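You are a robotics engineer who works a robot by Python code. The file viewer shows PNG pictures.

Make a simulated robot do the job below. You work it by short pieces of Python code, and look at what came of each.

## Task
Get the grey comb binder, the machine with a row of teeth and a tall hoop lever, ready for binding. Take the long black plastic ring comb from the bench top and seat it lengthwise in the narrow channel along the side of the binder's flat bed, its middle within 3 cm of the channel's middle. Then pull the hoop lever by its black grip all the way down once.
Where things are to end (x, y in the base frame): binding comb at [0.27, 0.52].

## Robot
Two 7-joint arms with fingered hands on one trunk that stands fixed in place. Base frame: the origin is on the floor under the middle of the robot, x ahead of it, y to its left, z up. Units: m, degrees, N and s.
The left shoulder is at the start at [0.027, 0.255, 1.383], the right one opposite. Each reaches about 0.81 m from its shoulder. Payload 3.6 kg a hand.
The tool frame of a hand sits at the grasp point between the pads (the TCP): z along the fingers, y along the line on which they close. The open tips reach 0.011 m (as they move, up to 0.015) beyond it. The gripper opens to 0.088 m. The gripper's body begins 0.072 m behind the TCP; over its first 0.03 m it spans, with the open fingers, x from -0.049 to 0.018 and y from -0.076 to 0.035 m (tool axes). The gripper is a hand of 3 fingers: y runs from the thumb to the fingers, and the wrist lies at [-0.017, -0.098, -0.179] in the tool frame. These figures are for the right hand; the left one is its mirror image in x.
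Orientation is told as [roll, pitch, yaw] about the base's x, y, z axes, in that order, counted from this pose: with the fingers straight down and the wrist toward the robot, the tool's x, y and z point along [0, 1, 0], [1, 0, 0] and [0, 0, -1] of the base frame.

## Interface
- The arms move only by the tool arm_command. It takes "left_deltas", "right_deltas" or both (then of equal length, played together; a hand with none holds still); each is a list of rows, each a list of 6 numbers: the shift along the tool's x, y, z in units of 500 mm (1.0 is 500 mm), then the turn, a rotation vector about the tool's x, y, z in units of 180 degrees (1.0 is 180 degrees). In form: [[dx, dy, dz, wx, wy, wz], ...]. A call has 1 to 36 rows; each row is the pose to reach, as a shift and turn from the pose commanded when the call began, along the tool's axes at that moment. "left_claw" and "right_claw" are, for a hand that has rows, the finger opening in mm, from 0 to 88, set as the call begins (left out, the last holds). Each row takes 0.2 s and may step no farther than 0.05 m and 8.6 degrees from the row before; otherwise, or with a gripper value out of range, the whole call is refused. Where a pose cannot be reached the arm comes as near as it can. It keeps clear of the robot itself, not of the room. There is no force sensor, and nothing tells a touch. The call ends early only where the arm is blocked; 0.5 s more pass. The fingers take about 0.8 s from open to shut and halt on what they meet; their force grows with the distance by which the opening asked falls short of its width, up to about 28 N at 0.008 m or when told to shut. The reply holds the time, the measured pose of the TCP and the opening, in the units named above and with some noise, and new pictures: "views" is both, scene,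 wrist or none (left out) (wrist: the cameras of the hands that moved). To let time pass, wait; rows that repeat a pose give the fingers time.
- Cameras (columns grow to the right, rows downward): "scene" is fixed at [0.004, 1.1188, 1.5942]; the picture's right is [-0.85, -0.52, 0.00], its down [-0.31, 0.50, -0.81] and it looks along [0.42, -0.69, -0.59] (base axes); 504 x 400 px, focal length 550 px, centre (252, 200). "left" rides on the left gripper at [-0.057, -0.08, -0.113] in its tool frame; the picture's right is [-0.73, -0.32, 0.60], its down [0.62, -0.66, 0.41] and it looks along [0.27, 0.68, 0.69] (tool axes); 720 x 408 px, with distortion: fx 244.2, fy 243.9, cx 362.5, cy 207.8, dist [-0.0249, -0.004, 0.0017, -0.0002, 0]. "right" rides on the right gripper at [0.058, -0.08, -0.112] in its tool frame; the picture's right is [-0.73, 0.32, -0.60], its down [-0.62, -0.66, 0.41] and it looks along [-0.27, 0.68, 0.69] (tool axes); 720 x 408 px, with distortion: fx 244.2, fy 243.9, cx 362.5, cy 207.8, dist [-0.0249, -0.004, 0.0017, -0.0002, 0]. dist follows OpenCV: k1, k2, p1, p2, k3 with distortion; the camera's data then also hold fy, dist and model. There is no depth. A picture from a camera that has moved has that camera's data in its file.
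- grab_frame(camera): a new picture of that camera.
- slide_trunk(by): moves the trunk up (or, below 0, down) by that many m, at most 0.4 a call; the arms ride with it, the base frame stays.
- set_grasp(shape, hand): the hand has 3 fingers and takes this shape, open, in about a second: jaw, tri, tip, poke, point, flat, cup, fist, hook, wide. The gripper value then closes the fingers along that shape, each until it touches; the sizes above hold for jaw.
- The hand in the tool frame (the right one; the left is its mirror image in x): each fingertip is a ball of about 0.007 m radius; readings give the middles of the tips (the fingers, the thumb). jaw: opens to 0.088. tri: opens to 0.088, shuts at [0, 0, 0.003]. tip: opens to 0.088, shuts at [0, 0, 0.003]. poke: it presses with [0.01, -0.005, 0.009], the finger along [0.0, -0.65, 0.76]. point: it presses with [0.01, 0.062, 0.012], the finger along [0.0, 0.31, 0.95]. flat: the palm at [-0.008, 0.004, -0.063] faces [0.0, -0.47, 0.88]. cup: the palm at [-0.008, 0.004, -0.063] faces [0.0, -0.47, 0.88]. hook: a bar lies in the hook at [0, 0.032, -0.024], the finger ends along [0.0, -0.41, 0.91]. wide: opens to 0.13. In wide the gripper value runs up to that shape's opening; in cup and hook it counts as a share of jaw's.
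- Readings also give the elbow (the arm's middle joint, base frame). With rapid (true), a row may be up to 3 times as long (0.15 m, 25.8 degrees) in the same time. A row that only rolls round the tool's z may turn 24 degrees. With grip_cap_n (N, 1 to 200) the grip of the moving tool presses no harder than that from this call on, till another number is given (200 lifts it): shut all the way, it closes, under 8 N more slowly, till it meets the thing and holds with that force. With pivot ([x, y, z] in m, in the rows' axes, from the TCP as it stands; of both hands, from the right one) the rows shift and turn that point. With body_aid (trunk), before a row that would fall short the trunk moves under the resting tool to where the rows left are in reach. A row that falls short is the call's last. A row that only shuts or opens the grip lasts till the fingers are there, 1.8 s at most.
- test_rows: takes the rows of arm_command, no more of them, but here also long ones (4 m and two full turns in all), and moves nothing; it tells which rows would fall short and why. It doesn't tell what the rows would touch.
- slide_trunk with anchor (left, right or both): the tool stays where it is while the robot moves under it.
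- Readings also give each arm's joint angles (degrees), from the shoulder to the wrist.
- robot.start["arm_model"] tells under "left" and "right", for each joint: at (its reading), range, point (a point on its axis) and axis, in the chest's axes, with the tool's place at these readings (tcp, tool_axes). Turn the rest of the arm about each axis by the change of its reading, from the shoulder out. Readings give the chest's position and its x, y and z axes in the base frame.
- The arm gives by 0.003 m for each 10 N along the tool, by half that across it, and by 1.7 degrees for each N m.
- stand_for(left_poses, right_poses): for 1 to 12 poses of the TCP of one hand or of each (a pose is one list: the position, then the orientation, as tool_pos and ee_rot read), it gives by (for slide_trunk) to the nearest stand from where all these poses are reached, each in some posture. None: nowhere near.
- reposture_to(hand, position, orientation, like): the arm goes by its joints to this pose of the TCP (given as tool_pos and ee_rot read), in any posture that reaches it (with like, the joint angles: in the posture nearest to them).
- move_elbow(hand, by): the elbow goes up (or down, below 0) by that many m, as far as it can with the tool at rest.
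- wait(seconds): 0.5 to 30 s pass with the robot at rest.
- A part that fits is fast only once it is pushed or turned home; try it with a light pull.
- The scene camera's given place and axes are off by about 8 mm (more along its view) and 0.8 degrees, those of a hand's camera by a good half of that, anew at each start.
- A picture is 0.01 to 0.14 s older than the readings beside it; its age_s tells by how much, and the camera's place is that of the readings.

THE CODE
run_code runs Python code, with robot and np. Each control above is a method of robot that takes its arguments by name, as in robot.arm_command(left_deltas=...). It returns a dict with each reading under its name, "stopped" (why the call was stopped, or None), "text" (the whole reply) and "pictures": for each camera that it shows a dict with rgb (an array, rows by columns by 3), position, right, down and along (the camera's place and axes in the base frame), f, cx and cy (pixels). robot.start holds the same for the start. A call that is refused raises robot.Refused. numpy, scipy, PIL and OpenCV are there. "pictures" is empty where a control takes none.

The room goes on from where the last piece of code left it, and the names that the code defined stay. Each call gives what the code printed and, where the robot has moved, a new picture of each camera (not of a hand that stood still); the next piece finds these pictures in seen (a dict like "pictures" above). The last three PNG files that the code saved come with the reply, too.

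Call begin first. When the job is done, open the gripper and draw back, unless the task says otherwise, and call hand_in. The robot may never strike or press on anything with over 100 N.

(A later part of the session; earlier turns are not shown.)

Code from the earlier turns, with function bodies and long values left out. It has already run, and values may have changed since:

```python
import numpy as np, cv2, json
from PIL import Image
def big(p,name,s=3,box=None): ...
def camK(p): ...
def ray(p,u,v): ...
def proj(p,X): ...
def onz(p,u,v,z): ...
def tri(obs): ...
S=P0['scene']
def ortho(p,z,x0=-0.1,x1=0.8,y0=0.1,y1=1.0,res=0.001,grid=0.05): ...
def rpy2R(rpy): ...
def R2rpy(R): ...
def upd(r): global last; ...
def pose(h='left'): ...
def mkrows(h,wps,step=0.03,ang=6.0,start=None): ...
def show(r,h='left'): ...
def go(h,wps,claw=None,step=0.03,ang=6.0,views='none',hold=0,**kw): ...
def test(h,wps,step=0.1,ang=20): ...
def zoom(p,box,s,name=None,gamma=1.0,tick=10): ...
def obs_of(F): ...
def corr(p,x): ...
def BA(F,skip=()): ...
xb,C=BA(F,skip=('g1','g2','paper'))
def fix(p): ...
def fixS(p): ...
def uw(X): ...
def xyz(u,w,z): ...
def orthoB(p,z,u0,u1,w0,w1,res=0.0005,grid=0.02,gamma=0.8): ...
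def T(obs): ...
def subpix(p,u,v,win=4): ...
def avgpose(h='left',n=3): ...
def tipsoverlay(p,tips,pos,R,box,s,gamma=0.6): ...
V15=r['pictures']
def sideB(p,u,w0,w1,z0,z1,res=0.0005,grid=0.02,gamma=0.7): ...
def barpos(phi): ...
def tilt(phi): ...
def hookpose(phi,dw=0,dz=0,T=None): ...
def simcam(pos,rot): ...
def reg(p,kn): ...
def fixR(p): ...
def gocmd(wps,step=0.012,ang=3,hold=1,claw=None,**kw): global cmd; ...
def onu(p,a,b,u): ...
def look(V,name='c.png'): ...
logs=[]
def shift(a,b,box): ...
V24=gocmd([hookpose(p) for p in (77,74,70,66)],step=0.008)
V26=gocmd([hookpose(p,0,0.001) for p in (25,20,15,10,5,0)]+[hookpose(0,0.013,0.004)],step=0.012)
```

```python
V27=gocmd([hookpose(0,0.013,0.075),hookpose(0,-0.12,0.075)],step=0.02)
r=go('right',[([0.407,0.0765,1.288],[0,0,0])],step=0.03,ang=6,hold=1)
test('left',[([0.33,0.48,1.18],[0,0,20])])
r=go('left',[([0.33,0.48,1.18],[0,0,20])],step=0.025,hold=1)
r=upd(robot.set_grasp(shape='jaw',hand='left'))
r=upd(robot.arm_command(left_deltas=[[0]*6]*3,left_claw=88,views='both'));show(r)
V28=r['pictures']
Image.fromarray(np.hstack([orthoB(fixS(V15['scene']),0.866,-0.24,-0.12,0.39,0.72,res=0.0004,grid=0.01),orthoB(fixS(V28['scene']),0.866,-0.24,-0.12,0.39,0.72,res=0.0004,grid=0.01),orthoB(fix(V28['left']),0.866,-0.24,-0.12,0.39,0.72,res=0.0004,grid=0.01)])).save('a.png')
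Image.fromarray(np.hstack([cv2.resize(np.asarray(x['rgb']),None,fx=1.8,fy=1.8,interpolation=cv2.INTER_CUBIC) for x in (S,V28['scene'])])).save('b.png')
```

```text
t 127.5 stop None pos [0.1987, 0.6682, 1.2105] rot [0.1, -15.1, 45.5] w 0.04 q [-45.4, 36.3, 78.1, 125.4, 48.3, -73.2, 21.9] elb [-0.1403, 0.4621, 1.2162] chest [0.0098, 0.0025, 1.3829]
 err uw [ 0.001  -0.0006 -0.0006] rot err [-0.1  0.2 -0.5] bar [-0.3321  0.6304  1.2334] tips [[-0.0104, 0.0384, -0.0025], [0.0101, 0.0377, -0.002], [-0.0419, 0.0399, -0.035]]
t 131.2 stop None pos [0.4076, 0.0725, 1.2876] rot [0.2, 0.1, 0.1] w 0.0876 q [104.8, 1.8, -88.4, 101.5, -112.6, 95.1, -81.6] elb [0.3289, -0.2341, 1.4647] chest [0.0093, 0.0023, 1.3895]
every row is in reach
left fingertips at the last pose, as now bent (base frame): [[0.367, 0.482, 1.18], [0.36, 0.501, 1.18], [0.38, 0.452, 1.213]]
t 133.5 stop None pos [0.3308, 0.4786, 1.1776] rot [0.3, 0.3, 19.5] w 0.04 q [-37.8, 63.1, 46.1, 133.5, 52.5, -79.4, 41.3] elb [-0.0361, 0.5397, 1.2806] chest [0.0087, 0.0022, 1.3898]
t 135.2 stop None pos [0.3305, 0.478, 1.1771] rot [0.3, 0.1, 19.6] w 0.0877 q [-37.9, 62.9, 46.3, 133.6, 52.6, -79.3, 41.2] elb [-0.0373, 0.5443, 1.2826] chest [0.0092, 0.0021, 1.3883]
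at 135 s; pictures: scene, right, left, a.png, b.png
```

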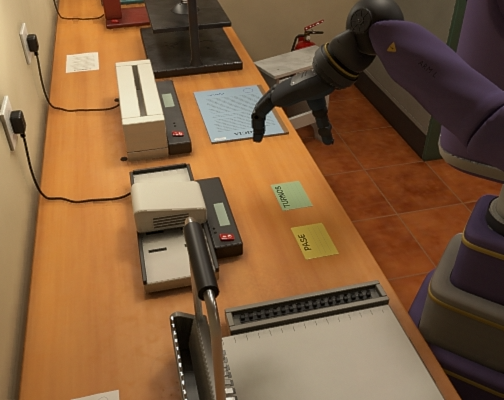

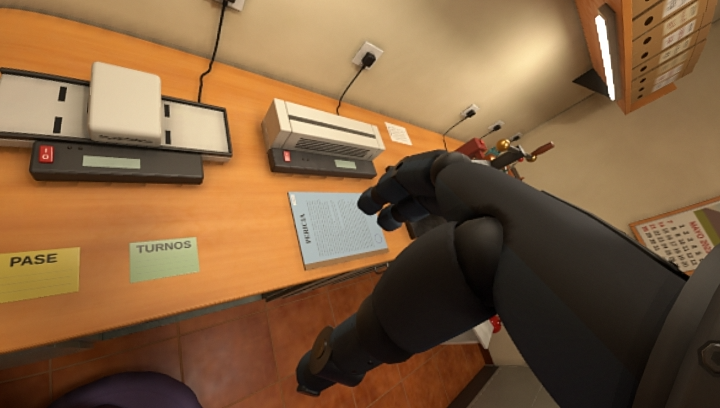

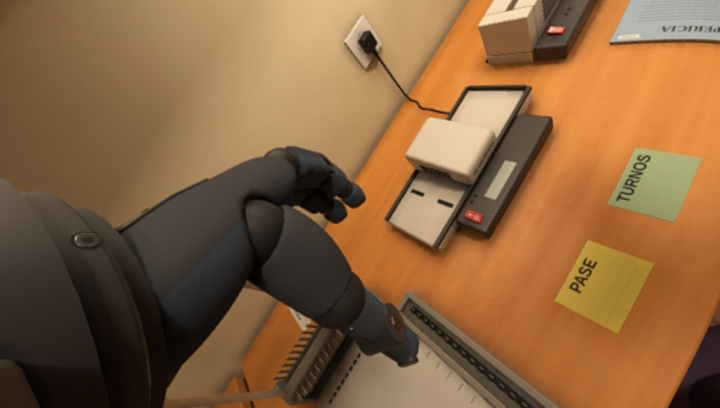

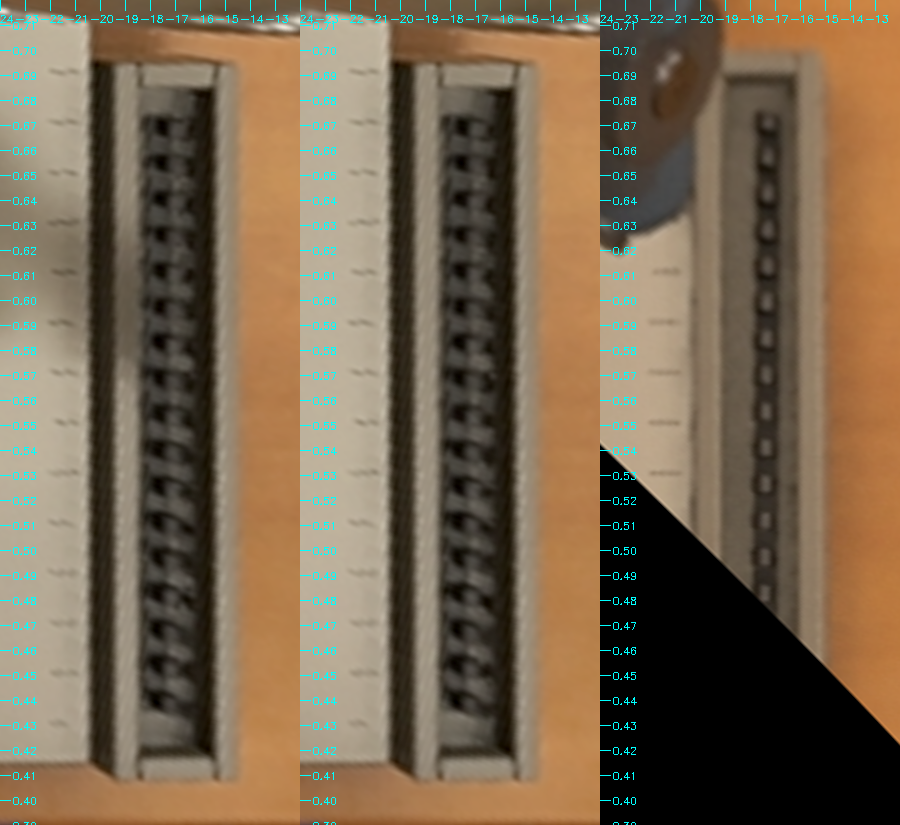

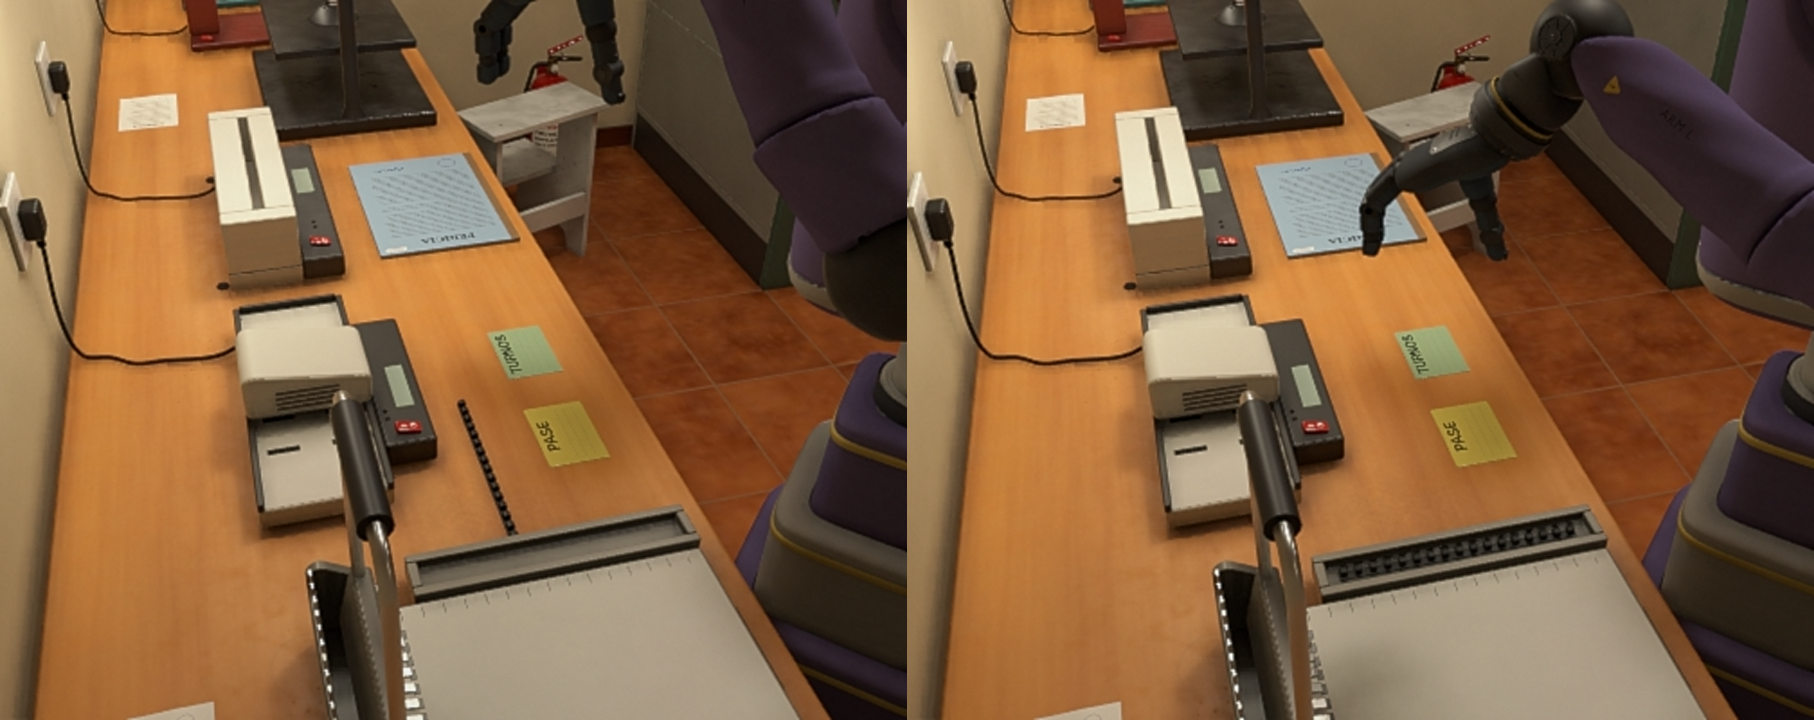

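Request:
hand_in()

```text
Handed in.
```

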